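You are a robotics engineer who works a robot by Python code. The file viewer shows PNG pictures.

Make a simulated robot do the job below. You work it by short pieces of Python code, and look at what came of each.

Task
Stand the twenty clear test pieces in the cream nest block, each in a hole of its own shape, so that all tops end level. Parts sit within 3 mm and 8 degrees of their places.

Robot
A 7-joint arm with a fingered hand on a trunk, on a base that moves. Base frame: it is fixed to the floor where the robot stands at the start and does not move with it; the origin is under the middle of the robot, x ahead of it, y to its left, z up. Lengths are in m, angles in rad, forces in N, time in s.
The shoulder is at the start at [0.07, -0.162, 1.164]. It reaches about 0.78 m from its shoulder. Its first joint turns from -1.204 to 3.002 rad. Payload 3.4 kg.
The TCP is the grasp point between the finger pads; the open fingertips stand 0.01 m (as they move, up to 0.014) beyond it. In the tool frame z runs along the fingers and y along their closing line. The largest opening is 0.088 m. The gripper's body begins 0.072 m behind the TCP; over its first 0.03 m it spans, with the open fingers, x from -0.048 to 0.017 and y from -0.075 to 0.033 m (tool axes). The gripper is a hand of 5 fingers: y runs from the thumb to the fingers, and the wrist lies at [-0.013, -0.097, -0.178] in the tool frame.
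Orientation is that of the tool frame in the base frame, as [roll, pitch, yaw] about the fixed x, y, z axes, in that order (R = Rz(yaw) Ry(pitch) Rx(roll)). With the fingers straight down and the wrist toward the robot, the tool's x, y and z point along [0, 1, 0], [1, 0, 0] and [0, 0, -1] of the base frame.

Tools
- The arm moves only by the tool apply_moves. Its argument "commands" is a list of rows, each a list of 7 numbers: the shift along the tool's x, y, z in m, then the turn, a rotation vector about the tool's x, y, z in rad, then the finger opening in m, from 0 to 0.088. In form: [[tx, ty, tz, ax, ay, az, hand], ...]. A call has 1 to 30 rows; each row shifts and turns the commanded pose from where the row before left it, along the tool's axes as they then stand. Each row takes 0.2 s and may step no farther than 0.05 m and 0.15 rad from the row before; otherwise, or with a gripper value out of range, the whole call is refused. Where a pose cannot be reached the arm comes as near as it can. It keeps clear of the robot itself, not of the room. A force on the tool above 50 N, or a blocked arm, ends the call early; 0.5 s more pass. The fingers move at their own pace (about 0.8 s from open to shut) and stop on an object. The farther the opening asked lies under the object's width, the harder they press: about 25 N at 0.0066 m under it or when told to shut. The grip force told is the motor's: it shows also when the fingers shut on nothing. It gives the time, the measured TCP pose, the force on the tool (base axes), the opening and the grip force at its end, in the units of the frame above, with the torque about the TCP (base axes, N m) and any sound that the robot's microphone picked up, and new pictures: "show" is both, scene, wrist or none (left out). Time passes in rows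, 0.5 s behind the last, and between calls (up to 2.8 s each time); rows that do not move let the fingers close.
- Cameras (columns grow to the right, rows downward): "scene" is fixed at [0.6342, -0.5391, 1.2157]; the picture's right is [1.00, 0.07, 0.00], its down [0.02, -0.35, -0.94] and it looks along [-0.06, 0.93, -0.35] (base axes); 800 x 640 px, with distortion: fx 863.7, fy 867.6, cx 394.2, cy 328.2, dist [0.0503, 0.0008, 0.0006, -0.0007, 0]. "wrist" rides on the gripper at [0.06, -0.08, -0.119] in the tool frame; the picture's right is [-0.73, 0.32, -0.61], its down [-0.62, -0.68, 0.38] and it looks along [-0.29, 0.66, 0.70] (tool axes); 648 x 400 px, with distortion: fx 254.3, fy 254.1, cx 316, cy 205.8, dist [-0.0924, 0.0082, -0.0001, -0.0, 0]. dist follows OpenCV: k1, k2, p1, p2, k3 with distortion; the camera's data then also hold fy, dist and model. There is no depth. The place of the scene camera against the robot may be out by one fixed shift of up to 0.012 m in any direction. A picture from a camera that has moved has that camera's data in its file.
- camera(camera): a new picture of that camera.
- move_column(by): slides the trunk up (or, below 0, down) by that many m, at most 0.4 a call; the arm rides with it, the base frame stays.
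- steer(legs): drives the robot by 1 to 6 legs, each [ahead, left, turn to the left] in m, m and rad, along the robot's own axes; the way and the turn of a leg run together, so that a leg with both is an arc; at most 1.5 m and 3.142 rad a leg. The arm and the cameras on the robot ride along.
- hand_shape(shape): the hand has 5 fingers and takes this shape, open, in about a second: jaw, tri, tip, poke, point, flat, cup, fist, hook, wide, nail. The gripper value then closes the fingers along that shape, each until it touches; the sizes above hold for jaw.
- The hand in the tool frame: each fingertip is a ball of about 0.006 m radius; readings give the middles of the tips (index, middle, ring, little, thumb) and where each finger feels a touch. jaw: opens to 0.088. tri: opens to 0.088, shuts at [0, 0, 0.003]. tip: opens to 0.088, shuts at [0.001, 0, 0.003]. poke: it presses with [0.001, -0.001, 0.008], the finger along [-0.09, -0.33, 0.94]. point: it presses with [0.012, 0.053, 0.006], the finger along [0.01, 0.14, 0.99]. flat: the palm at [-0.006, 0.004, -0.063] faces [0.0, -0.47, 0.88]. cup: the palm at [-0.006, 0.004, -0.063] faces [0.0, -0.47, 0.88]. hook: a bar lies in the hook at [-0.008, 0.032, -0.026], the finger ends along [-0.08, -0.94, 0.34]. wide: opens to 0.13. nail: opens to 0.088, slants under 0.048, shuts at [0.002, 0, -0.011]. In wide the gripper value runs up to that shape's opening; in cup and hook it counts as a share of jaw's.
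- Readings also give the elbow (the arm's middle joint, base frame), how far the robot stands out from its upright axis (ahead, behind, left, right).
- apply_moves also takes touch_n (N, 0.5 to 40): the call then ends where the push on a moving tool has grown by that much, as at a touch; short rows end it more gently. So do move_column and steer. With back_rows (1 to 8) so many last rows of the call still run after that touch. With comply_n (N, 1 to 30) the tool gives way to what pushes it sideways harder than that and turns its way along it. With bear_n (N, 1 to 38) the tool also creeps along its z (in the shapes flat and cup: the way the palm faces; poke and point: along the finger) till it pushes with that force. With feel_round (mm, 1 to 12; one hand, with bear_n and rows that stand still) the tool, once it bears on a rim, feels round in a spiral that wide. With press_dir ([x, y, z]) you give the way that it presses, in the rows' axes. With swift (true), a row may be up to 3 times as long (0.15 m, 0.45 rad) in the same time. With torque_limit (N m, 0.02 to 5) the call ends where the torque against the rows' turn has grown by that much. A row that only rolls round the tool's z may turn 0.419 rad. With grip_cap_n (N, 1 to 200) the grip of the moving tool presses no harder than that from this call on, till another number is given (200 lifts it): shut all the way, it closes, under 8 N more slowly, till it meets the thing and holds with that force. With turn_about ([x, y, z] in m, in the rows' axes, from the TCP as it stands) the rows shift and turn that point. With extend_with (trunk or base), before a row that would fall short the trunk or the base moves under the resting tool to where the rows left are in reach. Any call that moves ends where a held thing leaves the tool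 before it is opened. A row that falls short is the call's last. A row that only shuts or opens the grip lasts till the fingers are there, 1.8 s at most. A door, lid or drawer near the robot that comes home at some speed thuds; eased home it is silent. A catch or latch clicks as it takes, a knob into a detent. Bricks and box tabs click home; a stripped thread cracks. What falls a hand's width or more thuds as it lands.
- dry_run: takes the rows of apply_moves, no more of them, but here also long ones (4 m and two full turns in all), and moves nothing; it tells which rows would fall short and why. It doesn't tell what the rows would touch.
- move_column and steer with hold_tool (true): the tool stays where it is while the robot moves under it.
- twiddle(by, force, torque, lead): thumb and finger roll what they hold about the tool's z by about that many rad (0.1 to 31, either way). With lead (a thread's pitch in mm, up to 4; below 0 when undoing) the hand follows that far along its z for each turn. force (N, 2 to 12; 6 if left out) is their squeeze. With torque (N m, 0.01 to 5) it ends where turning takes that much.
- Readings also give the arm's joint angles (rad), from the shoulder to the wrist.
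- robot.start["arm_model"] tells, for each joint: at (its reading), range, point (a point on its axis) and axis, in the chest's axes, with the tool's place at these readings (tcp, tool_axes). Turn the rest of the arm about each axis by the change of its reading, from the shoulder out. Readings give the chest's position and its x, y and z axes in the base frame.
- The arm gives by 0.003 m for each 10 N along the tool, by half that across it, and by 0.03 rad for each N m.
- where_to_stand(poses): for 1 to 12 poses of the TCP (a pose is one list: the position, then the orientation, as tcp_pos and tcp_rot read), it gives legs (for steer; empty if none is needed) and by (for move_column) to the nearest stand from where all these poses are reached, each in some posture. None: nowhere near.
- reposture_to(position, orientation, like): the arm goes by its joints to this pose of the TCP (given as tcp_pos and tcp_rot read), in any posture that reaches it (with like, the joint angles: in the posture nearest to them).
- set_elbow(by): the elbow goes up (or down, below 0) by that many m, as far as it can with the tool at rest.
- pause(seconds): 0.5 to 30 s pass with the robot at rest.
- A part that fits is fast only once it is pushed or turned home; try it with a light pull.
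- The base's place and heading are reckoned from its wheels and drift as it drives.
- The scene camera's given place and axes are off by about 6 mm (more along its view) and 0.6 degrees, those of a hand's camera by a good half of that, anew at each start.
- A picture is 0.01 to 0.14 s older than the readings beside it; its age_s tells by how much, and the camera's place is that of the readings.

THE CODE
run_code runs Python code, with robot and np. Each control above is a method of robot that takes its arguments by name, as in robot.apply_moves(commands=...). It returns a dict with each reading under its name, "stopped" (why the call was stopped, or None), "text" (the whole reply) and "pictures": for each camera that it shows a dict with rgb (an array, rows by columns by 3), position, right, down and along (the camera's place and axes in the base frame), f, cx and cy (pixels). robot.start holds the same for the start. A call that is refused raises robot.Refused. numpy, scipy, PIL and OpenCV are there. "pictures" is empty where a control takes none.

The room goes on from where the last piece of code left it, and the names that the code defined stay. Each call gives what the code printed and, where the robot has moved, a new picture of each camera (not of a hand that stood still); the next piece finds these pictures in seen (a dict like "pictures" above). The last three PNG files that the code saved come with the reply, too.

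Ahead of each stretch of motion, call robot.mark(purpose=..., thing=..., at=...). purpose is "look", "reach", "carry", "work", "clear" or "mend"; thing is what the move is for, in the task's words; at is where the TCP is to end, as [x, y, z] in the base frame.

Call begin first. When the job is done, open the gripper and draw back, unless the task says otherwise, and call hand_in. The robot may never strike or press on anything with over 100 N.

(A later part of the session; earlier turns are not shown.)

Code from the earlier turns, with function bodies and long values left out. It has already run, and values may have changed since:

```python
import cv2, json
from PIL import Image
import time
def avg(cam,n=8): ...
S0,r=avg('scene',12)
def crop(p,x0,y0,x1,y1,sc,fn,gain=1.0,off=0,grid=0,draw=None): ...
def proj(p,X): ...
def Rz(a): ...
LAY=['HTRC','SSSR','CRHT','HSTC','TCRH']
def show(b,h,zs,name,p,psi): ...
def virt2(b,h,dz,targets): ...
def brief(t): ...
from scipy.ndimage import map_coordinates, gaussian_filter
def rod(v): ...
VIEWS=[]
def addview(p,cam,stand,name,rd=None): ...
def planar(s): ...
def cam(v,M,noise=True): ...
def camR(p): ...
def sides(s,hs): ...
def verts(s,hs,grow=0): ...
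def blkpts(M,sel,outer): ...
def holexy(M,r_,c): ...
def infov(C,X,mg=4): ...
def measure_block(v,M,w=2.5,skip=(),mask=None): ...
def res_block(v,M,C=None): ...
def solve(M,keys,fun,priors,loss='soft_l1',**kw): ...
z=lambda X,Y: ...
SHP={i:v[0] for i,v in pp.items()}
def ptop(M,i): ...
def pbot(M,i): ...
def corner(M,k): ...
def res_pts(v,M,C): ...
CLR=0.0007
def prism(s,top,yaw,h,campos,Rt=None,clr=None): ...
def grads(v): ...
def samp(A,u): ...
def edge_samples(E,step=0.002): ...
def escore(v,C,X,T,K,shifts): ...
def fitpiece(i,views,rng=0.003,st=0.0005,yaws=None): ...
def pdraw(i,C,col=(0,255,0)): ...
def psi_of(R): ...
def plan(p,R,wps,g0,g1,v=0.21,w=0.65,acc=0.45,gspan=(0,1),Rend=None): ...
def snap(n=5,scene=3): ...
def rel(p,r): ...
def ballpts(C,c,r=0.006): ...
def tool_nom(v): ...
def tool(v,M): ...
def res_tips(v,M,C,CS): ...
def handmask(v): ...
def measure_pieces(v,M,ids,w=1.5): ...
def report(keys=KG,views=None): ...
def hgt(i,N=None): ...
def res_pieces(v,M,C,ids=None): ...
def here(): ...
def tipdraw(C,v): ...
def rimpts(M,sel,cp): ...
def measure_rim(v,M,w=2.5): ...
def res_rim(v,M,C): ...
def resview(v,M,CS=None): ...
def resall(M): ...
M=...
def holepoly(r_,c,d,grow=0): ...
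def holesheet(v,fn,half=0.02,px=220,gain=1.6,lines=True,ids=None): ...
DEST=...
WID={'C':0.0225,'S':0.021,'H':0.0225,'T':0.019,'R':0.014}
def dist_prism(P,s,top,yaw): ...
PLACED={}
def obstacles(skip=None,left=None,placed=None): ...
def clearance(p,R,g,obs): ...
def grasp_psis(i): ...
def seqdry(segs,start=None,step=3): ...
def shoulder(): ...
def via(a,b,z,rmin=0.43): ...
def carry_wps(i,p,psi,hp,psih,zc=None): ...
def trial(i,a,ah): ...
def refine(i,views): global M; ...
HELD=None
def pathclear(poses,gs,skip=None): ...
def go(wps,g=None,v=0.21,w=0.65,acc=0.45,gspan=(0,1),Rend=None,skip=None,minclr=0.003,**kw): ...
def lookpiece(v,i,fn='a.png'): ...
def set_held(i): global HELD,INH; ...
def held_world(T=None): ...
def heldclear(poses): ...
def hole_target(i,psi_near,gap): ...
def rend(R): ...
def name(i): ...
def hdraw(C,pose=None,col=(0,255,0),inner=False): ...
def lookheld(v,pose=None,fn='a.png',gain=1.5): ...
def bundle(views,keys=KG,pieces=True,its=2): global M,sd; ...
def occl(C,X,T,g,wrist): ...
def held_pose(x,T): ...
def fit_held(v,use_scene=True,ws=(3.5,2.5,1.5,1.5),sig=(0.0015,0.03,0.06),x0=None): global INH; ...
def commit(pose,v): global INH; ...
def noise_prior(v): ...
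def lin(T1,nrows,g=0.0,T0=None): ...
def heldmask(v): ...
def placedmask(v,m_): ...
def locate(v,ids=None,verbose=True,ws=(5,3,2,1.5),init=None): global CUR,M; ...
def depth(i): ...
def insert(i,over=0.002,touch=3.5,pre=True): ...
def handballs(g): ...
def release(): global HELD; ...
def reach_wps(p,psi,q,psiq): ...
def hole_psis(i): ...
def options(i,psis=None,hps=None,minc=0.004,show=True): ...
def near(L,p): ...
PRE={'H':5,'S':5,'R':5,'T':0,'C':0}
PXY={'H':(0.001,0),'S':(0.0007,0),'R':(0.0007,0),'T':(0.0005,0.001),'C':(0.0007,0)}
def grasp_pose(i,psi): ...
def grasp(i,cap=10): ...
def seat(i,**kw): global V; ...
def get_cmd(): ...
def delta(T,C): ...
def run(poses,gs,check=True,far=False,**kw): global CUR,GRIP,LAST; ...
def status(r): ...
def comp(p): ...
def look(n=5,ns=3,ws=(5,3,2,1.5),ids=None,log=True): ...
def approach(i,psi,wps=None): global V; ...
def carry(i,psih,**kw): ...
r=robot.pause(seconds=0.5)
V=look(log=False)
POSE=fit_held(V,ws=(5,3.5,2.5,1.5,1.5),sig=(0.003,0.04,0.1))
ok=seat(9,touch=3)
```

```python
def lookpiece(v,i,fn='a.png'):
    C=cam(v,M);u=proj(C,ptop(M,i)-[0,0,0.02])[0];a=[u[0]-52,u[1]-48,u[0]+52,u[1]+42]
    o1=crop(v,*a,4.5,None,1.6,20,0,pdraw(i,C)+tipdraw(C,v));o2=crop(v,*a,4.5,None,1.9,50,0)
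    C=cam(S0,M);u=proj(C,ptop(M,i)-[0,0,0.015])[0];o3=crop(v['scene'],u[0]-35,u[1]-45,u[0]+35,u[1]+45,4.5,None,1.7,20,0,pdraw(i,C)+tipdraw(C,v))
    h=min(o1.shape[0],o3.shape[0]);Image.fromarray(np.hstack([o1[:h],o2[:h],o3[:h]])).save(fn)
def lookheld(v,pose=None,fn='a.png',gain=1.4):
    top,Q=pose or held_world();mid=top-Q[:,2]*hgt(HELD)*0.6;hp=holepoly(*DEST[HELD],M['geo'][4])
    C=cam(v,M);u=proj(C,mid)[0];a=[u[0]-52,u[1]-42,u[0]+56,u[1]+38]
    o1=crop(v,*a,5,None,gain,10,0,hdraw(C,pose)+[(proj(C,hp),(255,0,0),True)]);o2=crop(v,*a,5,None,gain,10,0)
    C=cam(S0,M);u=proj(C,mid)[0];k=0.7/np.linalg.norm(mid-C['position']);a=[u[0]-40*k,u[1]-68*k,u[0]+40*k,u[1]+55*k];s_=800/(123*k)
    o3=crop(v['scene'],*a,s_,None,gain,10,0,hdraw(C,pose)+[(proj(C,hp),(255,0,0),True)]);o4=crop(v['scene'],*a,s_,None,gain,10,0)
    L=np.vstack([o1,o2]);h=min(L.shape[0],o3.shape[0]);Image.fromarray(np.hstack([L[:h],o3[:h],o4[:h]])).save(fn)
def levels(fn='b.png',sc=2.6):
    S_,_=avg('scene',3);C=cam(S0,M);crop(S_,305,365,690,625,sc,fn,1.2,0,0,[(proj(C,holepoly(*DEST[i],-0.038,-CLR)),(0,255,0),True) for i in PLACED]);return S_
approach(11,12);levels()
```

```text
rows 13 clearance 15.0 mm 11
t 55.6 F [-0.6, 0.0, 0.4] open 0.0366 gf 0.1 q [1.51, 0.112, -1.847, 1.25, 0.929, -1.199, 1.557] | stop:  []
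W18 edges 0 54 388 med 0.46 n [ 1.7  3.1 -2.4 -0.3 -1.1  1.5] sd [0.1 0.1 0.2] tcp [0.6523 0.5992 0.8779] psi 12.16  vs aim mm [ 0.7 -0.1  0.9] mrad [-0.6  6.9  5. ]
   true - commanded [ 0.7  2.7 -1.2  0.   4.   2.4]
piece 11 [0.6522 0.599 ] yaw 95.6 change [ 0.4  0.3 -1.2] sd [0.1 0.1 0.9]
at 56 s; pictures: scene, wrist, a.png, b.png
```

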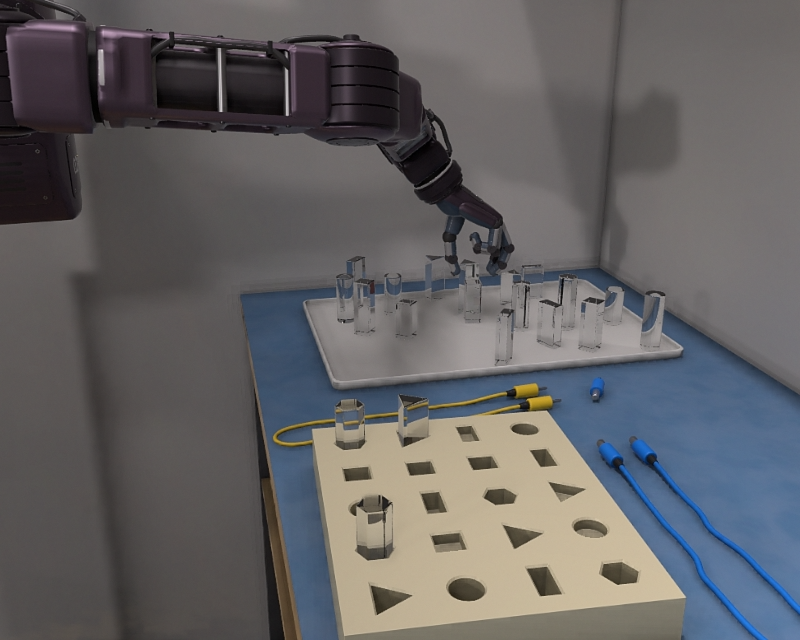

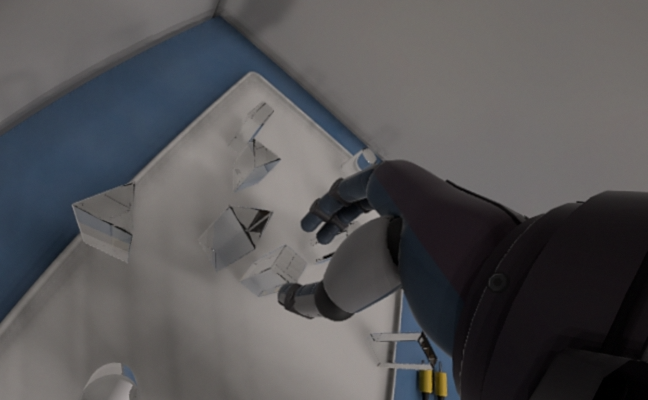

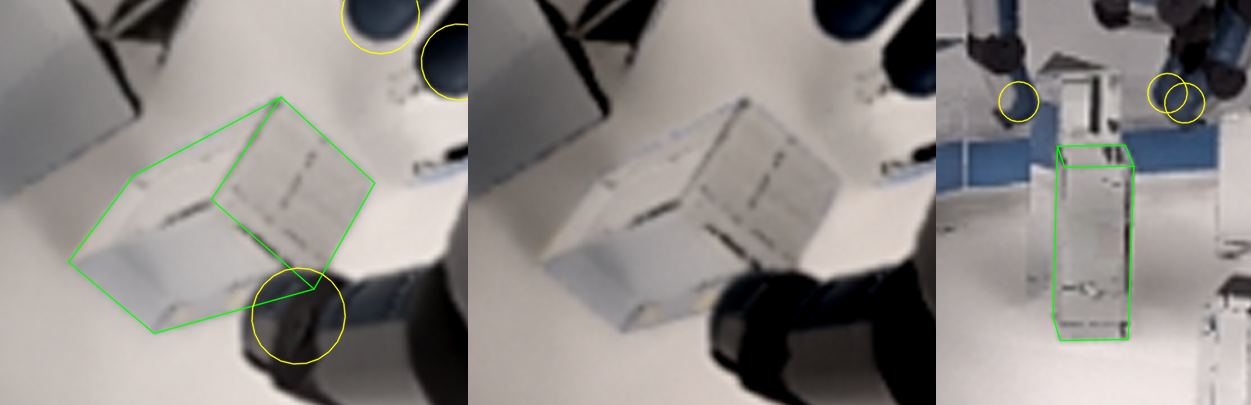

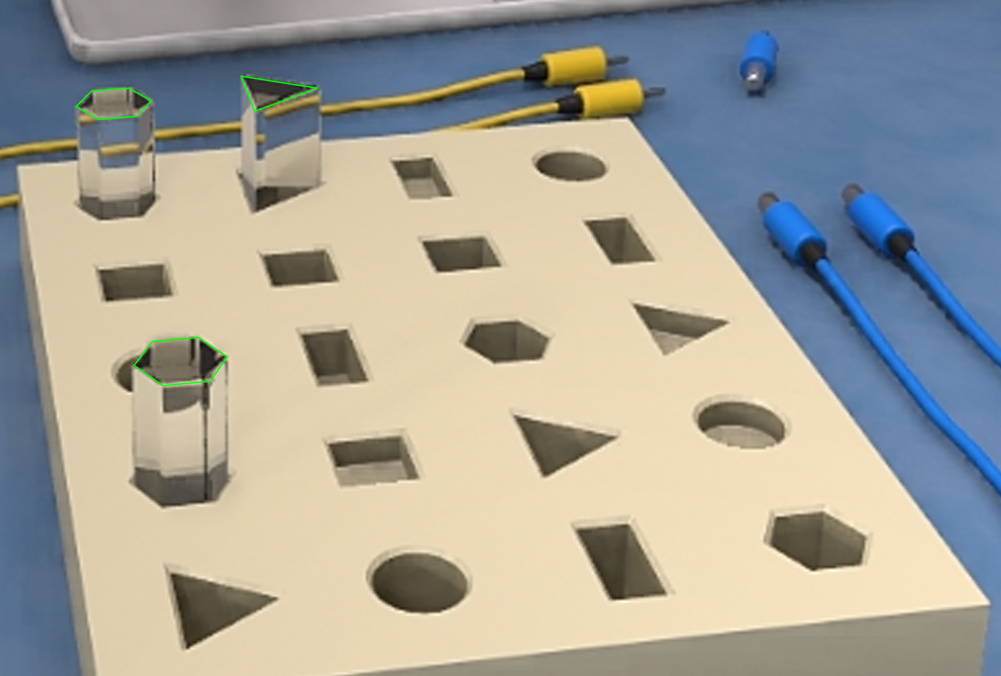

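```python
grasp(11);carry(11,18)
```

```text
clear (np.float64(0.016282335840288265), 14) own 6.2
t 58.3 F [0.2, 0.2, 0.9] open 0.0177 gf 9.5 q [1.443, 0.084, -1.862, 1.189, 0.874, -1.176, 1.597] | stop:  ['touch: [[0.0065, 0.0088, 0.0035], [-0.0074, 0.0096, 0.0034], -, -, [-0.0001, -0.0111, 0.0036]]']
rows 18 clear hand 19.4 piece 17.4 10 9
t 63.0 F [-1.3, -0.3, -0.2] open 0.016 gf 9.9 q [1.772, 1.943, -2.108, 2.389, 0.812, -0.876, 0.773] | stop:  ['touch: [[0.008, 0.0096, 0.0029], [-0.007, 0.0102, 0.0032], -, -, [0.0014, -0.0113, 0.0012]]']
W19 edges 154 0 7 med 0.26 n [-1.8 -3.9 -0.1  1.6 -2.2 -1. ] sd [0.3 0.3 0.4] tcp [0.5431 0.1115 0.8928] psi 18.26  vs aim mm [-2.  -1.   0.6] mrad [-4.1 -6.6 -0.8]
   true - commanded [-2.2 -2.9 -1.3 -4.4 -5.6 -0.7]
held: shift mm [-0.1  1.1  0.6] turn deg [-2.4  1.4  3.8] sd [0.1 0.1 0.1] [0.1 0.1 0.3] n [118, 132] med res 0.35
in hand [  0.8   0.7 -10.1] tilt in hand deg [1.9 2. ] | foot - hole mm [-2.7 -1.9 10.3] tilt deg [0.9 2.7] yaw err 3.8
at 63 s; pictures: scene, wrist, a.png
```

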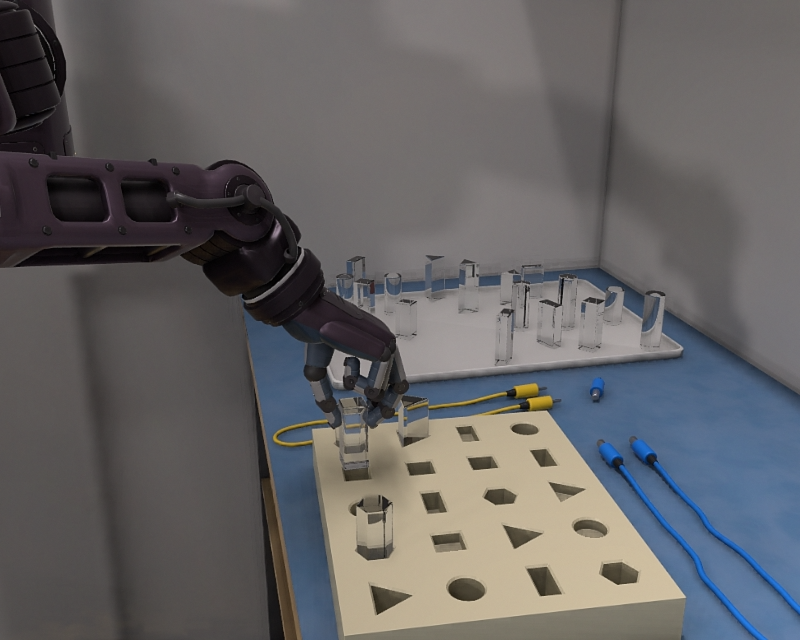

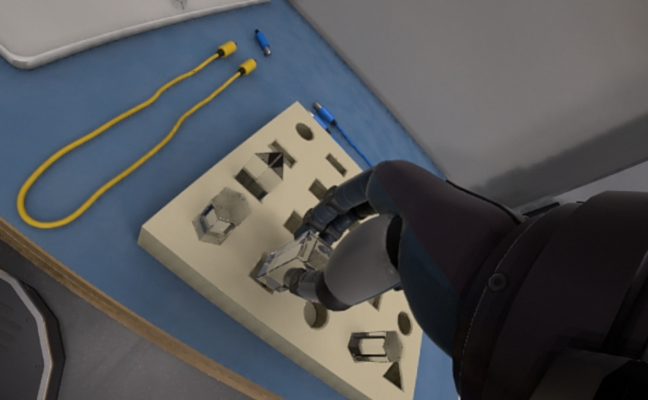

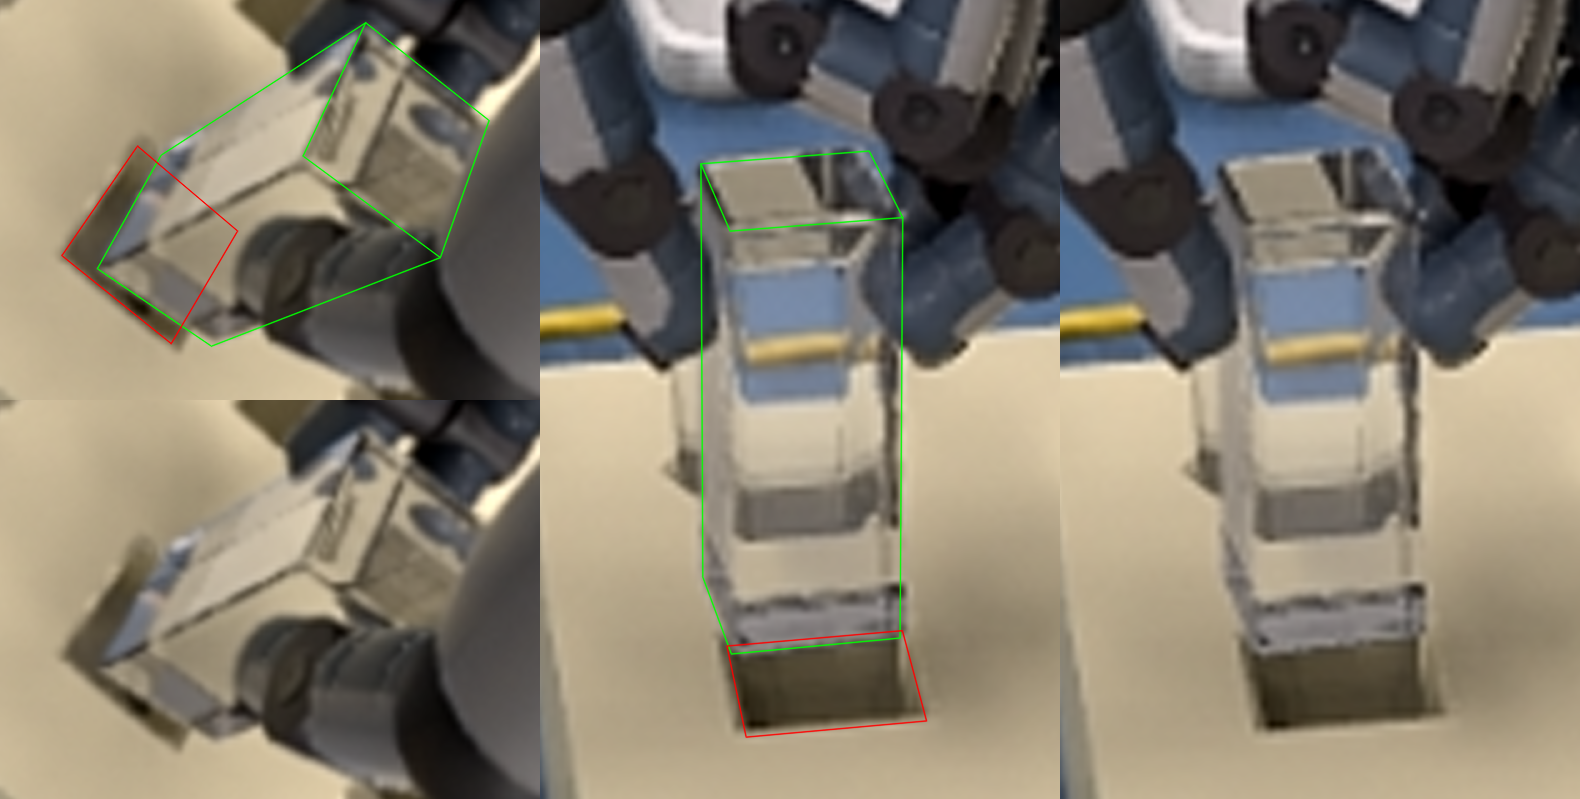

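```python
from scipy.optimize import minimize
CL={k:CLR for k in 'CSHTR'}
def fit_held(v,sig=(0.002,0.03,0.09),nstart=14,size=False,seed=0,wsc=1.0):
    T=tool(v,M);h=hgt(HELD);s=SHP[HELD];vs=[(v,cam(v,M),True),(v['scene'],cam(S0,M),False)];top0,Q0_=held_pose(np.zeros(6),T);dat=[]
    for vv,C,wr in vs:
        X,Tn,K=edge_samples(prism(s,top0,0,h,C['position'],Q0_,CL[s]),0.001);ok=infov(C,X,4)&~occl(C,X,T,WID[s]-0.005,wr);X,Tn,K=X[ok],Tn[ok],K[ok]
        t=proj(C,X+1e-3*Tn)-proj(C,X);nn=np.c_[-t[:,1],t[:,0]]/np.linalg.norm(t,axis=1)[:,None]
        L=np.log(vv['rgb'].astype(np.float32)+25);u=proj(C,X);x0,y0=np.maximum(0,u.min(0).astype(int)-14);x1,y1=u.max(0).astype(int)+14;Lc=cv2.resize(L[y0:y1,x0:x1],None,fx=4,fy=4,interpolation=cv2.INTER_CUBIC)
        G=[[4*gaussian_filter(Lc,(sg,sg,0),order=o_) for o_ in ((0,1,0),(1,0,0))] for sg in (3.5,1.6)]
        dat.append((C,(X-top0)@Q0_,nn,np.array([0.9,1,1.4,0.9])[K]*(1 if wr else wsc),G,np.array([x0,y0])))
    sc_=np.array([sig[0]]*3+[sig[1]]*2+[sig[2] if s!='C' else 1e-4,0.02 if size else 1e-5])
    def cost(y,lv):
        x=y*sc_;top,Q=held_pose(x[:6],T);tot=0
        for C,L,nn,wt,G,o_ in dat:
            u=(proj(C,(L*[1+x[6],1+x[6],1])@Q.T+top)-o_+0.5)*4-0.5;g=samp(G[lv][0],u)*nn[:,:1]+samp(G[lv][1],u)*nn[:,1:]
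            tot+=(wt*np.log1p(np.sqrt((g*g).mean(1))/0.015)).sum()
        return -tot+3*(y*y).sum()
    rng=np.random.default_rng(seed);res=[]
    for k in range(nstart):
        y=rng.normal(size=7)*0.55*(k>0)
        for lv,st in ((0,0.35),(1,0.12)):
            y=minimize(cost,y,args=(lv,),method='Nelder-Mead',options=dict(initial_simplex=np.vstack([y,y+st*np.eye(7)]),xatol=0.01,fatol=0.05,maxfev=700)).x
        res.append((cost(y,1),y*sc_))
    res.sort(key=lambda a:a[0])
    for c,x in res[:1]+[res[2],res[nstart//2]]:
        top,Q=held_pose(x[:6],T);print('  fit %.1f'%c,'shift',np.round(x[:3]*1e3,1),'turn',np.round(np.degrees(x[3:6]),1),'size %.3f'%x[6] if size else '','foot',np.round((top-Q[:,2]*h-np.r_[holexy(M,*DEST[HELD]),M['blk'][3]])*1e3,1))
    return held_pose(res[0][1][:6],T)
t=time.time();POSE=fit_held(V,size=True);print(time.time()-t);lookheld(V,POSE);commit(POSE,V)
```

```text
fit -949.0 shift [-0.   0.2 -0.1] turn [ 0.2 -0.1  0.8] size -0.009 foot [-2.6 -1.5 10.2]
  fit -942.6 shift [ 0.2  0.2 -0.1] turn [0.3 0.5 0.7] size -0.009 foot [-2.8 -1.5 10.2]
  fit -942.2 shift [ 0.2  0.2 -0.1] turn [0.3 0.5 0.7] size -0.009 foot [-2.9 -1.5 10.2]
3.2572109699249268
in hand [  0.9   0.7 -10. ] tilt in hand deg [1.7 1.8] | foot - hole mm [-2.6 -1.5 10.2] tilt deg [0.8 2.5] yaw err 4.6
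at 63 s; pictures: a.png
```

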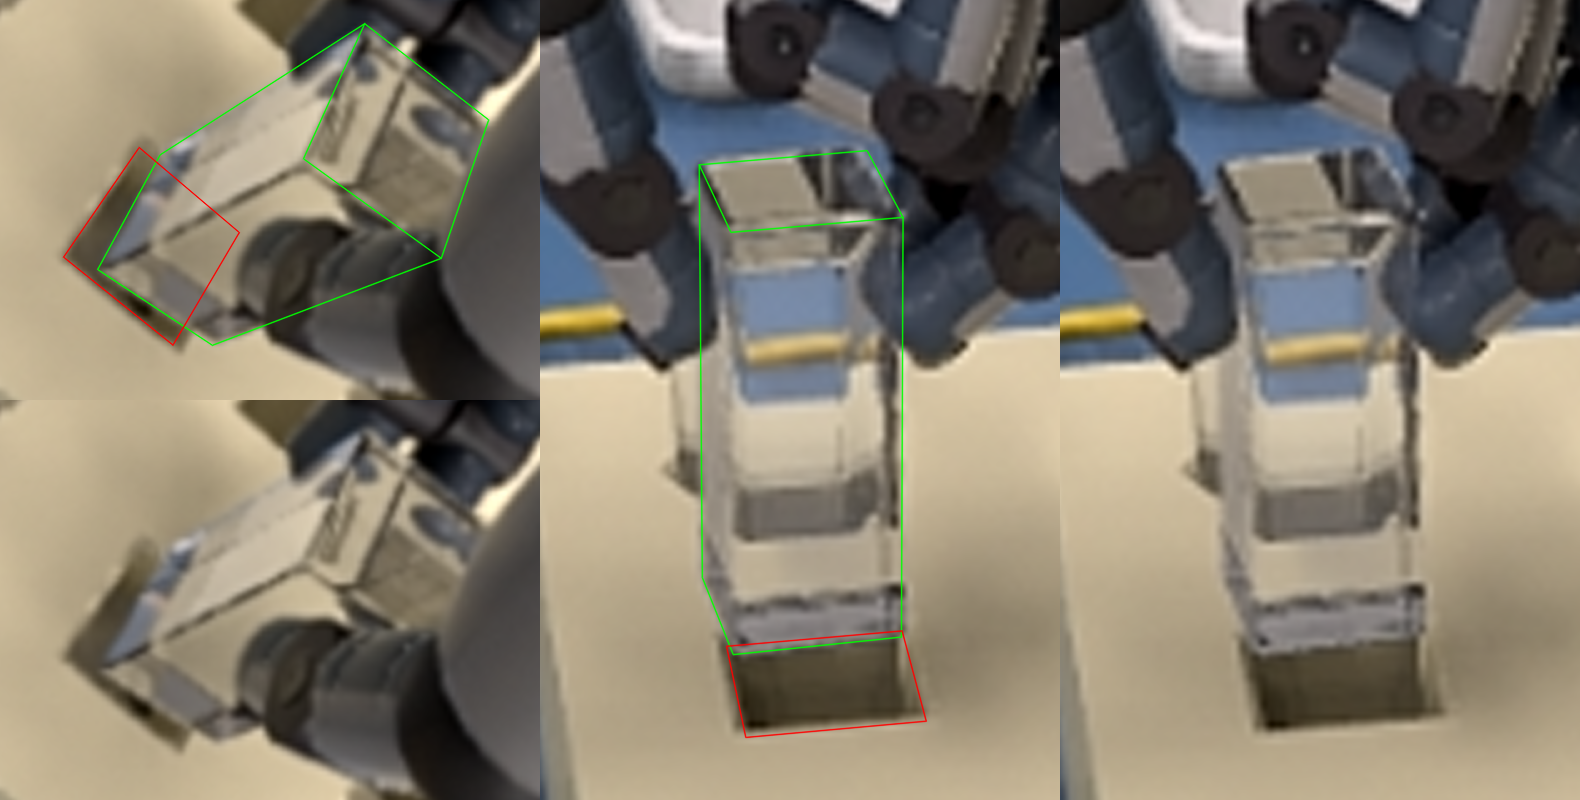

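```python
PRE.update(S=1,R=1);PXY.update(S=(0,0),R=(0,0),H=(0,0),T=(0.001,0.0015))
ok=seat(11)
if ok:
    release();approach(4,50)
else: lookheld(V)
```

```text
t 65.2 F [0.5, 0.2, 3.2] open 0.0157 gf 9.6 q [1.761, 1.911, -2.231, 2.349, 0.632, -0.794, 0.976] | stop: stopped in row 7: the force on the tool changed by as much a ['touch: [[0.008, 0.0101, 0.0021], [-0.0077, 0.0106, 0.0035], -, -, [0.0016, -0.0114, 0.0023]]']
W20 edges 125 0 0 med 0.29 n [-1.8 -4.6 -1.5 -0.6 -1.8 -1.9] sd [0.2 0.4 0.5] tcp [0.5461 0.1114 0.8647] psi 13.81  vs aim mm [1.  0.3 1.8] mrad [-1.2  7.9  2.5]
top over block 37.8 mm
clearance at release (np.float64(0.032866781400677204), 9)
t 67.1 F [0.0, 0.3, 0.5] open 0.0279 gf 0.0 q [1.733, 1.944, -2.093, 2.395, 0.757, -0.859, 0.899] | stop:  []
rows 16 clearance 15.8 mm 4
t 71.4 F [0.7, -0.3, 0.9] open 0.0375 gf 0.0 q [1.592, 0.161, -1.953, 1.632, 0.885, -0.929, 1.346] | stop:  []
W21 edges 0 26 245 med 0.48 n [-1.3  1.7 -1.   2.   2.4  0.1] sd [0.2 0.3 0.2] tcp [0.5392 0.6245 0.8771] psi 49.86  vs aim mm [0.6 0.8 0. ] mrad [ 1.5  3.7 -2.4]
   true - commanded [ 1.5  4.3 -1.1  1.5  3.7 -2. ]
piece 4 [0.539  0.6232] yaw -13.8 change [-0.1 -0.1 -2.2] sd [0.2 0.2 5.1]
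at 71 s; pictures: scene, wrist, a.png
```

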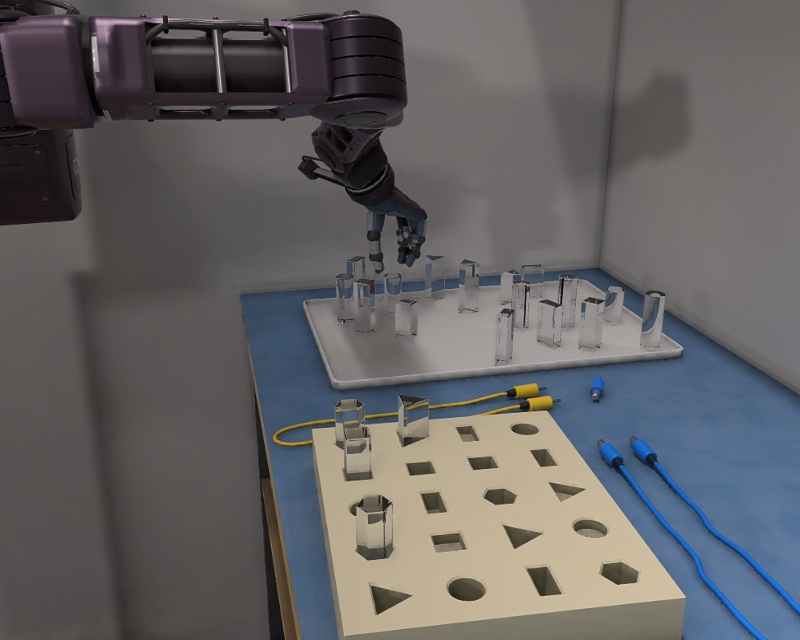

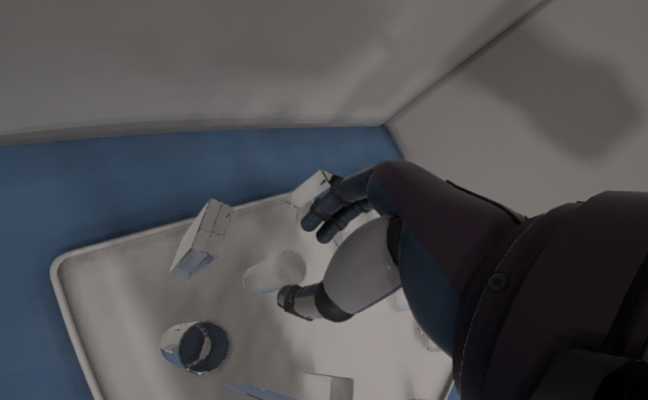

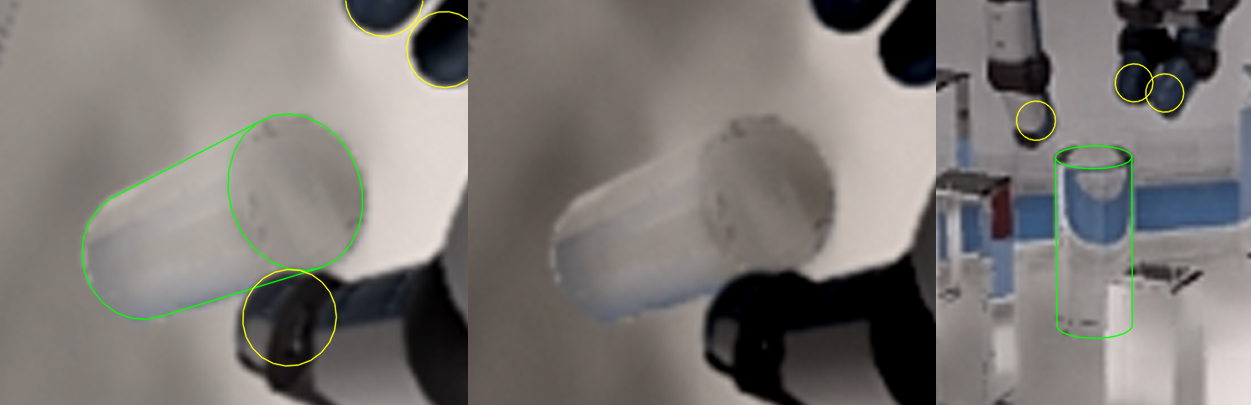

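```python
grasp(4);carry(4,5,gap=0.010)
```

```text
clear (np.float64(0.022308994360980095), 2) own 7.5
t 73.9 F [0.2, 0.4, 0.0] open 0.0161 gf 7.5 q [1.524, 0.145, -1.988, 1.597, 0.796, -0.904, 1.388] | stop:  ['touch: [[0.005, 0.0091, 0.0041], [-0.0059, 0.0096, 0.0041], -, -, [0.0001, -0.0129, 0.0031]]']
rows 20 clear hand 29.4 piece 14.9 2 11
t 79.1 F [-0.6, -0.4, -0.1] open 0.0166 gf 9.9 q [1.876, 2.025, -2.142, 2.288, 0.822, -0.951, 0.808] | stop:  ['touch: [[0.0056, 0.0086, 0.0026], [-0.0073, 0.0095, 0.0024], -, -, [0.0001, -0.0128, 0.0025]]']
W22 edges 231 0 0 med 0.26 n [-1.4 -4.9 -0.3  1.1  2.3 -0.1] sd [0.2 0.3 0.2] tcp [0.5591 0.0576 0.8926] psi 4.94  vs aim mm [ 1.  -0.6 -0.6] mrad [-0.4  4.8  0.3]
   true - commanded [-1.  -5.  -1.5 -2.1  1.6 -0.4]
  fit -632.7 shift [-0.6 -0.8 -0.2] turn [ 0.7  0.2 -0. ]  foot [ 0.1 -0.9  9.2]
  fit -632.6 shift [-0.6 -0.8 -0.2] turn [ 0.7  0.2 -0. ]  foot [ 0.1 -0.9  9.2]
  fit -629.3 shift [-0.6 -0.8 -0.2] turn [ 0.7  0.2 -0. ]  foot [ 0.1 -0.9  9.2]
in hand [-1.6 -0.6 -9.3] tilt in hand deg [-0.7  0.1] | foot - hole mm [ 0.1 -0.9  9.2] tilt deg [ 0.4 -0.7] yaw err -72.0
at 79 s; pictures: scene, wrist, a.png
```

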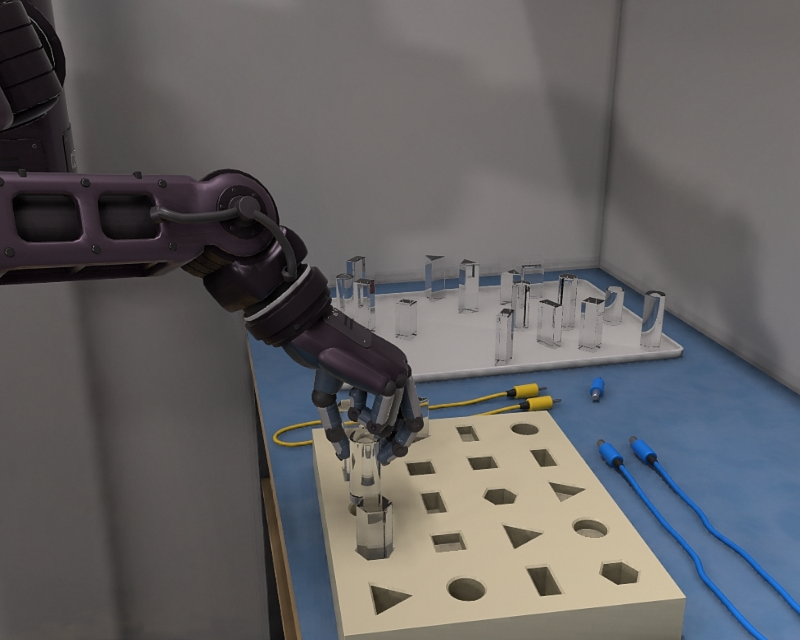

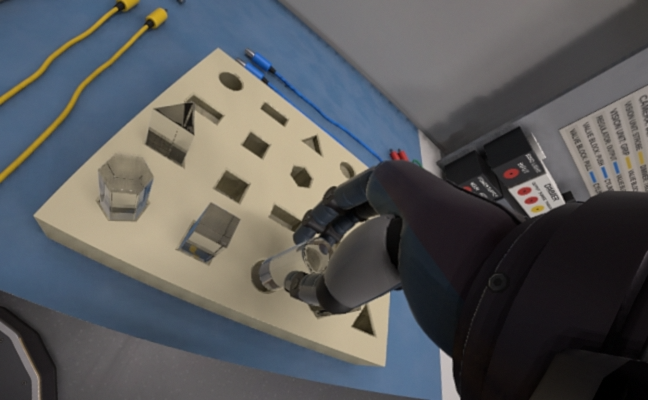

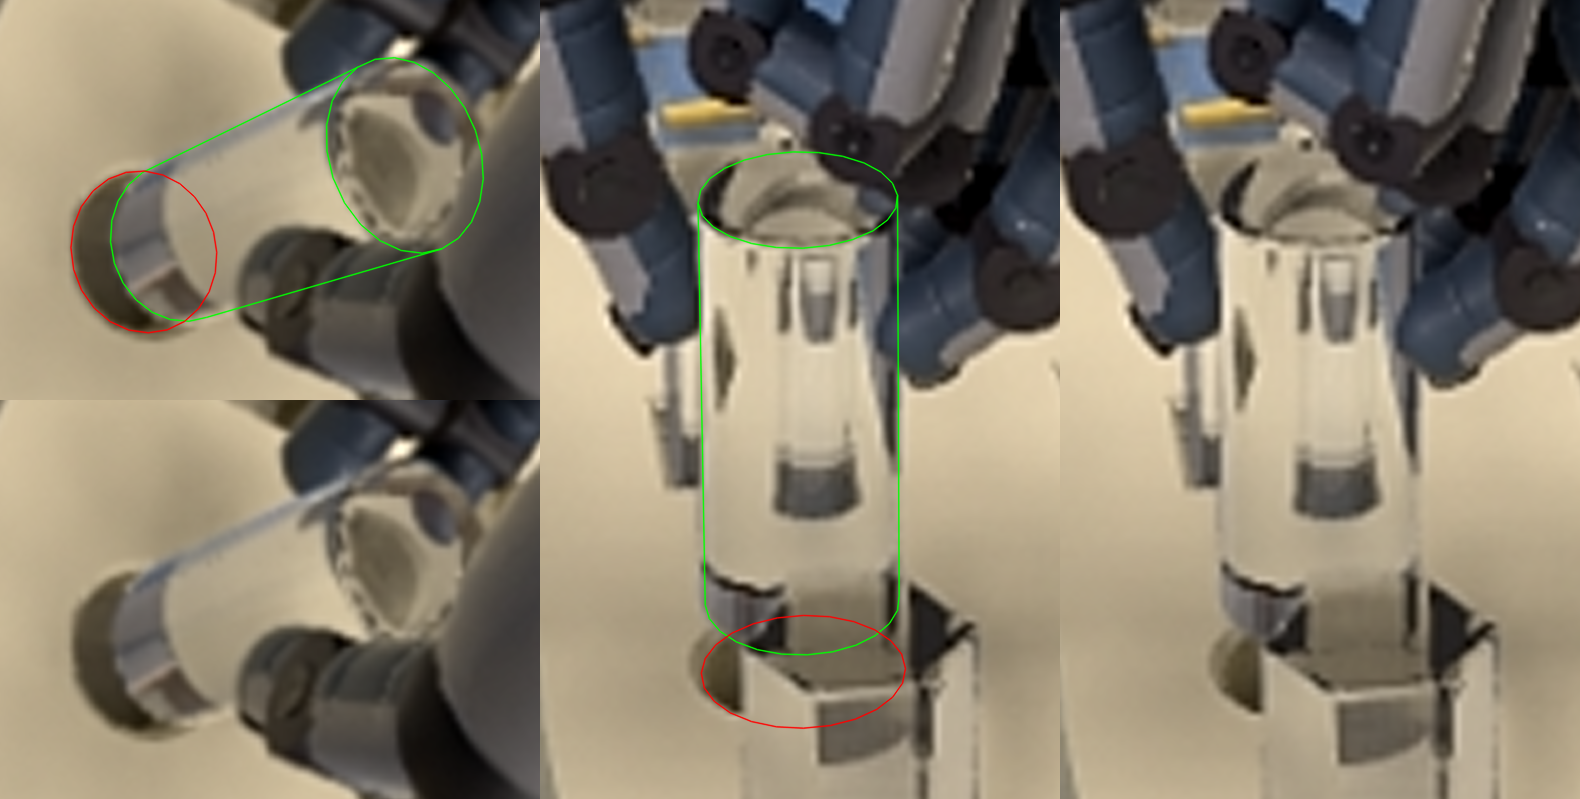

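```python
ok=seat(4)
if ok:
    release();approach(3,70)
else: lookheld(V)
```

```text
t 81.3 F [-0.1, 0.1, 2.6] open 0.0145 gf 9.3 q [1.862, 1.988, -2.257, 2.258, 0.682, -0.869, 0.916] | stop: stopped in row 7: the force on the tool changed by as much a ['touch: [[0.0049, 0.0094, 0.0031], [-0.0076, 0.0105, 0.0036], -, -, [-0.0001, -0.0133, 0.0032]]']
W23 edges 214 0 0 med 0.29 n [-0.6 -4.3 -1.1  0.2 -0.1 -2.1] sd [0.1 0.2 0.2] tcp [0.5587 0.0605 0.8652] psi 4.96  vs aim mm [0.1 1.5 1.7] mrad [ 5.6 -2.7  0.7]
top over block 37.7 mm
clearance at release (np.float64(0.024487089338301724), 6)
t 83.3 F [0.4, 0.5, 0.5] open 0.0272 gf 0.0 q [1.827, 2.011, -2.119, 2.304, 0.787, -0.937, 0.855] | stop:  []
rows 15 clearance 15.4 mm 3
t 87.3 F [0.6, -0.2, 0.2] open 0.0344 gf 0.1 q [1.632, 0.464, -1.972, 2.0, 0.871, -0.789, 1.054] | stop:  []
W24 edges 0 15 250 med 0.43 n [-0.5  1.6 -1.  -0.1  6.   1.8] sd [0.3 0.3 0.4] tcp [0.5053 0.5394 0.8915] psi 70.31  vs aim mm [-1.6 -2.6 -1.7] mrad [-2.2  6.   1.5]
   true - commanded [-0.6  1.7 -2.6 -1.4  7.8 -0.8]
piece 3 [0.507  0.5421] yaw 71.0 change [0.1 0.1 1.8] sd [0.1 0.1 0.9]
at 87 s; pictures: scene, wrist, a.png
```

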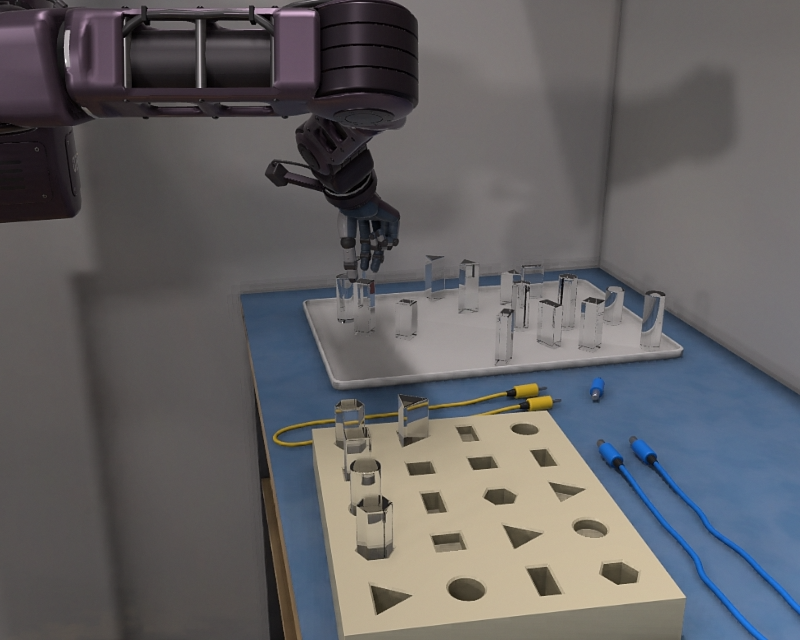

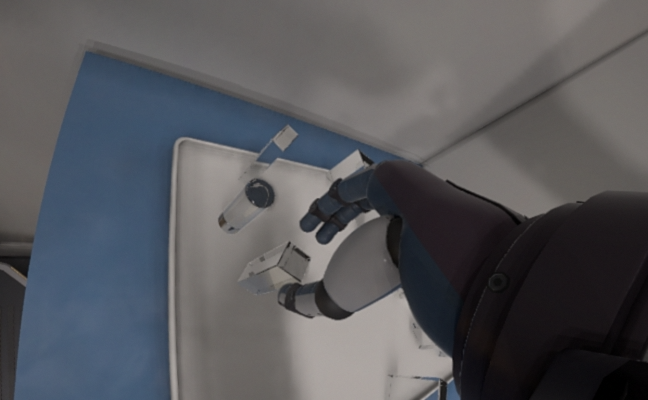

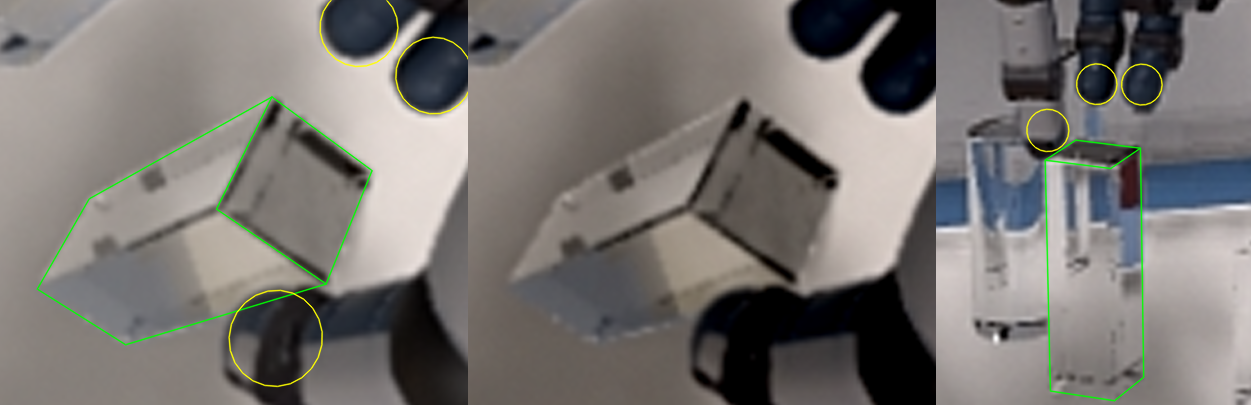

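```python
grasp(3);carry(3,14)
```

```text
clear (np.float64(0.019156701242546557), 2) own 6.8
t 89.7 F [-0.3, -0.5, 1.4] open 0.0142 gf 9.5 q [1.562, 0.45, -1.988, 1.943, 0.81, -0.744, 1.025] | stop:  ['touch: [[0.0075, 0.0109, 0.0044], [-0.0066, 0.0099, 0.0036], -, -, [-0.0001, -0.0105, 0.0032]]']
rows 16 clear hand 25.1 piece 16.2 2 9
t 94.0 F [-0.1, 0.1, -0.8] open 0.0138 gf 10.1 q [1.873, 1.752, -2.128, 2.246, 0.88, -0.932, 0.874] | stop:  ['touch: [[0.0082, 0.0097, 0.0045], [-0.0069, 0.01, 0.0031], -, -, [-0.0003, -0.0112, 0.0037]]']
W25 edges 176 0 21 med 0.28 n [-0.2 -4.   0.2  0.4  1.7 -1.6] sd [0.4 0.2 0.3] tcp [0.6001 0.1253 0.9098] psi 14.40  vs aim mm [0.4 0.6 1.5] mrad [3.1 4.  1.7]
   true - commanded [-0.5 -1.1  0.7  0.2  3.3  1.2]
  fit -1149.7 shift [-0.4  0.  -0.5] turn [-1.7  0.2  3.6]  foot [-0.5 -0.9 10. ]
  fit -1148.6 shift [-0.7 -0.  -0.7] turn [-1.6 -0.1  3.4]  foot [-0.4 -0.9  9.8]
  fit -1103.5 shift [-0.3 -0.5  0. ] turn [-1.   0.6  2. ]  foot [-0.7 -0.8 10.5]
in hand [ 0.5 -0.3 -9. ] tilt in hand deg [1.6 0.6] | foot - hole mm [-0.5 -0.9 10. ] tilt deg [0.4 1.5] yaw err 3.7
at 94 s; pictures: scene, wrist, a.png
```

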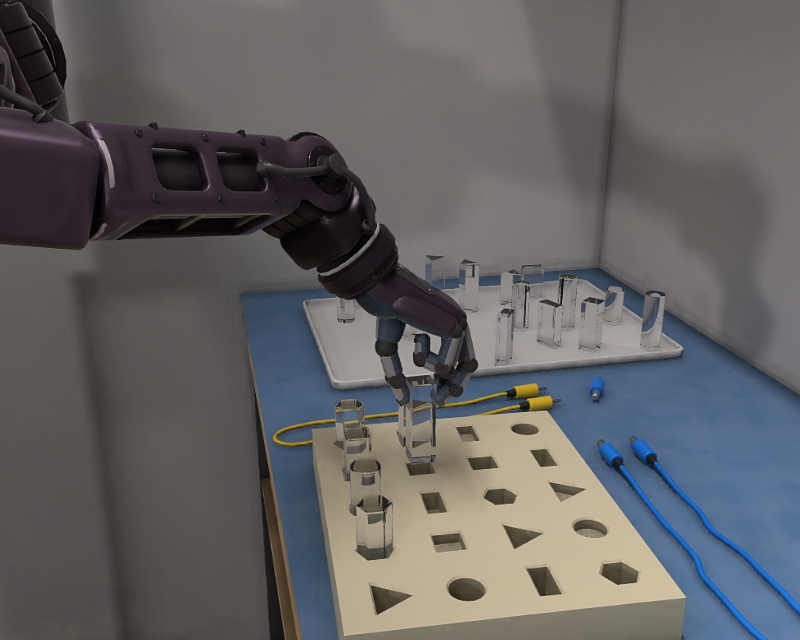

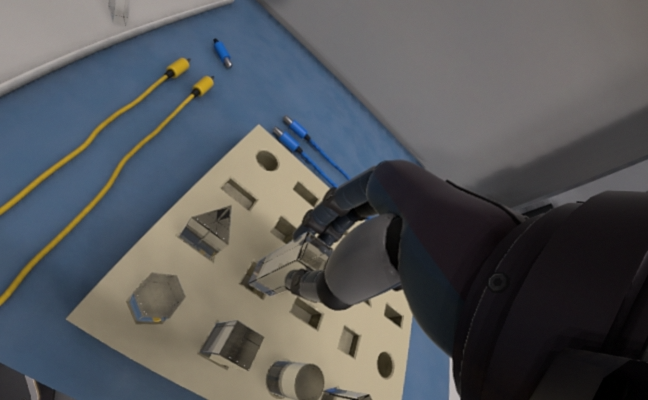

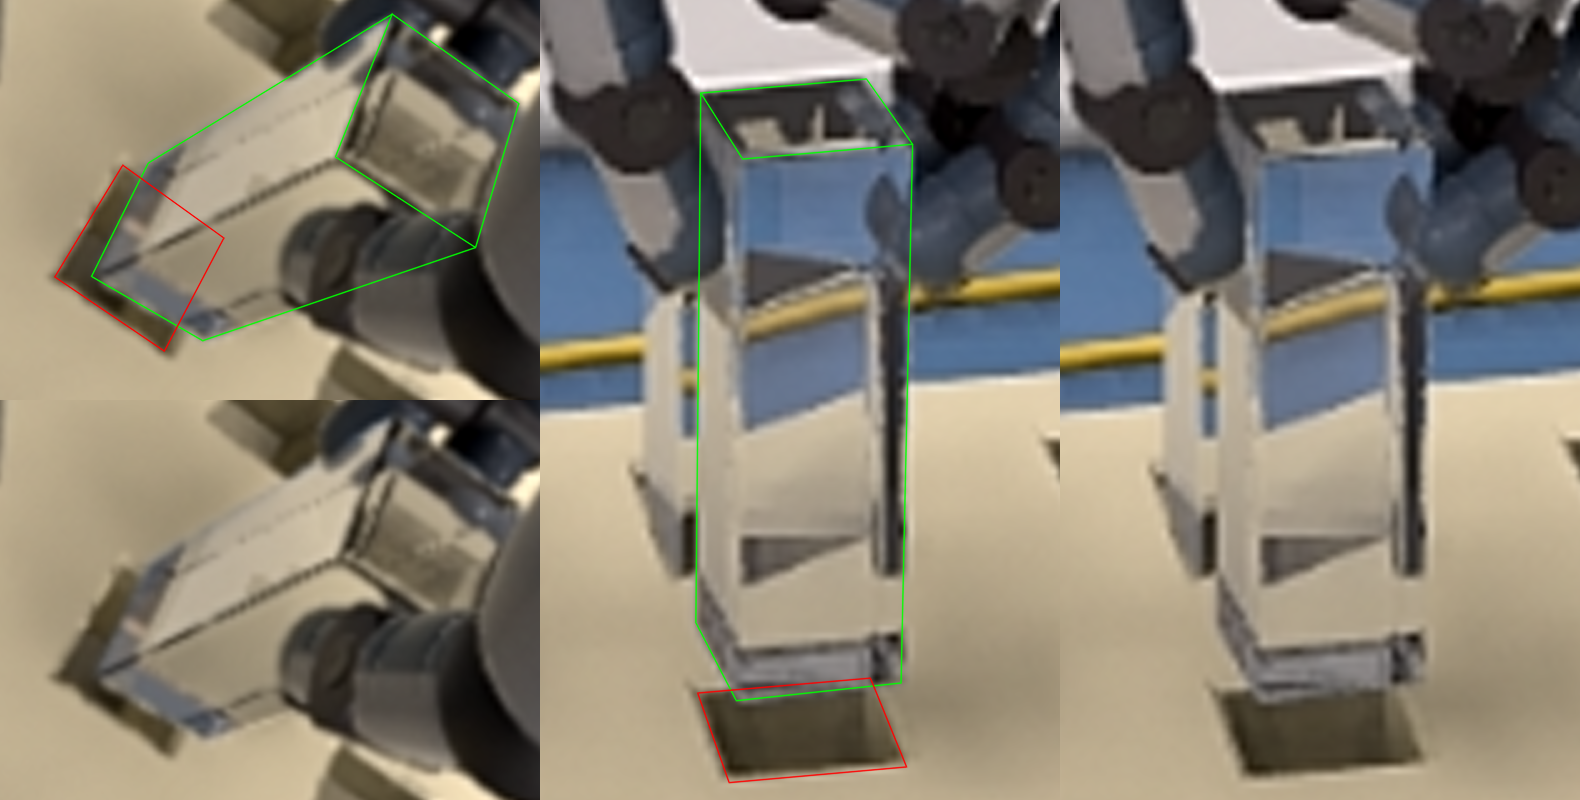

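```python
def holetiles(pairs,fn,px=200,half=0.021):
    cols=[]
    for v,(r_,c) in pairs:
        C=cam(v,M);g=np.linspace(-half,half,px);gx,gy=np.meshgrid(g,-g);Q=Rz(M['blk'][2])[:2,:2];xy=np.c_[gx.ravel(),gy.ravel()]@Q.T+holexy(M,r_,c)
        X=np.c_[xy,np.full(len(xy),M['blk'][3])];u=proj(C,X).reshape(px,px,2).astype(np.float32)
        o=cv2.remap(v['rgb'].astype(np.float32),u[...,0],u[...,1],cv2.INTER_CUBIC);o=np.ascontiguousarray(np.clip((o-25)*2.2,0,255).astype(np.uint8));o2=o.copy()
        for d,col in ((0.018,(0,255,0)),(0.026,(0,120,255)),(0.034,(255,0,0))):
            P=holepoly(r_,c,d);cp=C['position'];P=cp+(P-cp)*((M['blk'][3]-cp[2])/(P[:,2:3]-cp[2]));L=(P[:,:2]-holexy(M,r_,c))@Q
            q=np.c_[(L[:,0]+half),(half-L[:,1])]/(2*half)*(px-1);cv2.polylines(o,[(q*16).astype(np.int32)],True,col,1,cv2.LINE_AA,4)
        cv2.putText(o2,'%s%d%d %s'%(LAY[r_][c],r_,c,v['name']),(3,14),0,0.5,(0,0,0),1);cols.append(np.vstack([o,o2]))
    Image.fromarray(np.hstack(cols)).save(fn)
VN={v['name']:v for v in VIEWS}
holetiles([(VN['W25'],(0,3)),(VN['W25'],(3,2)),(VN['W25'],(4,1)),(VN['W25'],(4,2)),(VN['W22'],(4,0)),(VN['W19'],(4,0)),(VN['W16'],(4,1)),(VN['W16'],(3,2)),(VN['W16'],(2,2))],'b.png')
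ok=seat(3)
if ok:
    release();options(2,psis=[45,60],hps=[13]);options(5,hps=[13]);options(10);options(8,hps=[13.3])
else: lookheld(V)
```

```text
t 96.8 F [-0.6, 0.7, 1.5] open 0.0139 gf 10.3 q [1.726, 1.682, -2.206, 2.19, 0.628, -0.789, 1.159] | stop: stopped in row 10: the force on the tool changed by as much  ['touch: [[0.0075, 0.0093, 0.0042], [-0.0067, 0.0094, 0.0032], -, -, [0.0003, -0.0108, 0.003]]']
W26 edges 137 0 0 med 0.28 n [-0.5 -3.7 -0.3  0.8  1.6 -1.6] sd [0.3 0.2 0.3] tcp [0.6009 0.1247 0.8655] psi 10.61  vs aim mm [0.8 0.2 1.5] mrad [ 1.  -1.3 -1.2]
top over block 37.6 mm
clearance at release (np.float64(0.011012544310003949), 11)
t 98.7 F [0.3, 0.0, 0.5] open 0.0274 gf 0.1 q [1.745, 1.728, -2.105, 2.229, 0.759, -0.862, 1.042] | stop:  []
2 psi 45 -> 13 c9/99 ok
5 psi -23 -> 13 c99/7 ok
5 psi 67 -> 13 c99/7 ok
5 psi 157 -> 13 c99/7 ok
10 psi -14 -> -107 c30/14 (row 11: joint 3, 6 at its end ; short by 0.073 m and 0.175 rad; another posture of the arm reaches the las at
10 psi -14 -> 13 c30/33 ok
10 psi -14 -> 133 c30/4 (row 13: joint 3, 6 at its end ; short by 0.041 m and 0.157 rad; no clear posture reaches the last pose from h
10 psi 106 c29 reach: (row 6: the arm is stretched; short by 0.006 m and 0.017 rad; the last pose is in reach with the trunk moved by -0.05 m [0.644 0.639 0.893] psi 106
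8 psi 23 -> 13 c20/99 ok
8 psi 143 c18 reach: (row 6: the arm is stretched; short by 0.036 m and 0.122 rad; no clear posture reaches the last pose from here; it does with the base 0.2 m  at [0.605 0.652 0.898] psi 135
at 99 s; pictures: scene, wrist, b.png
```

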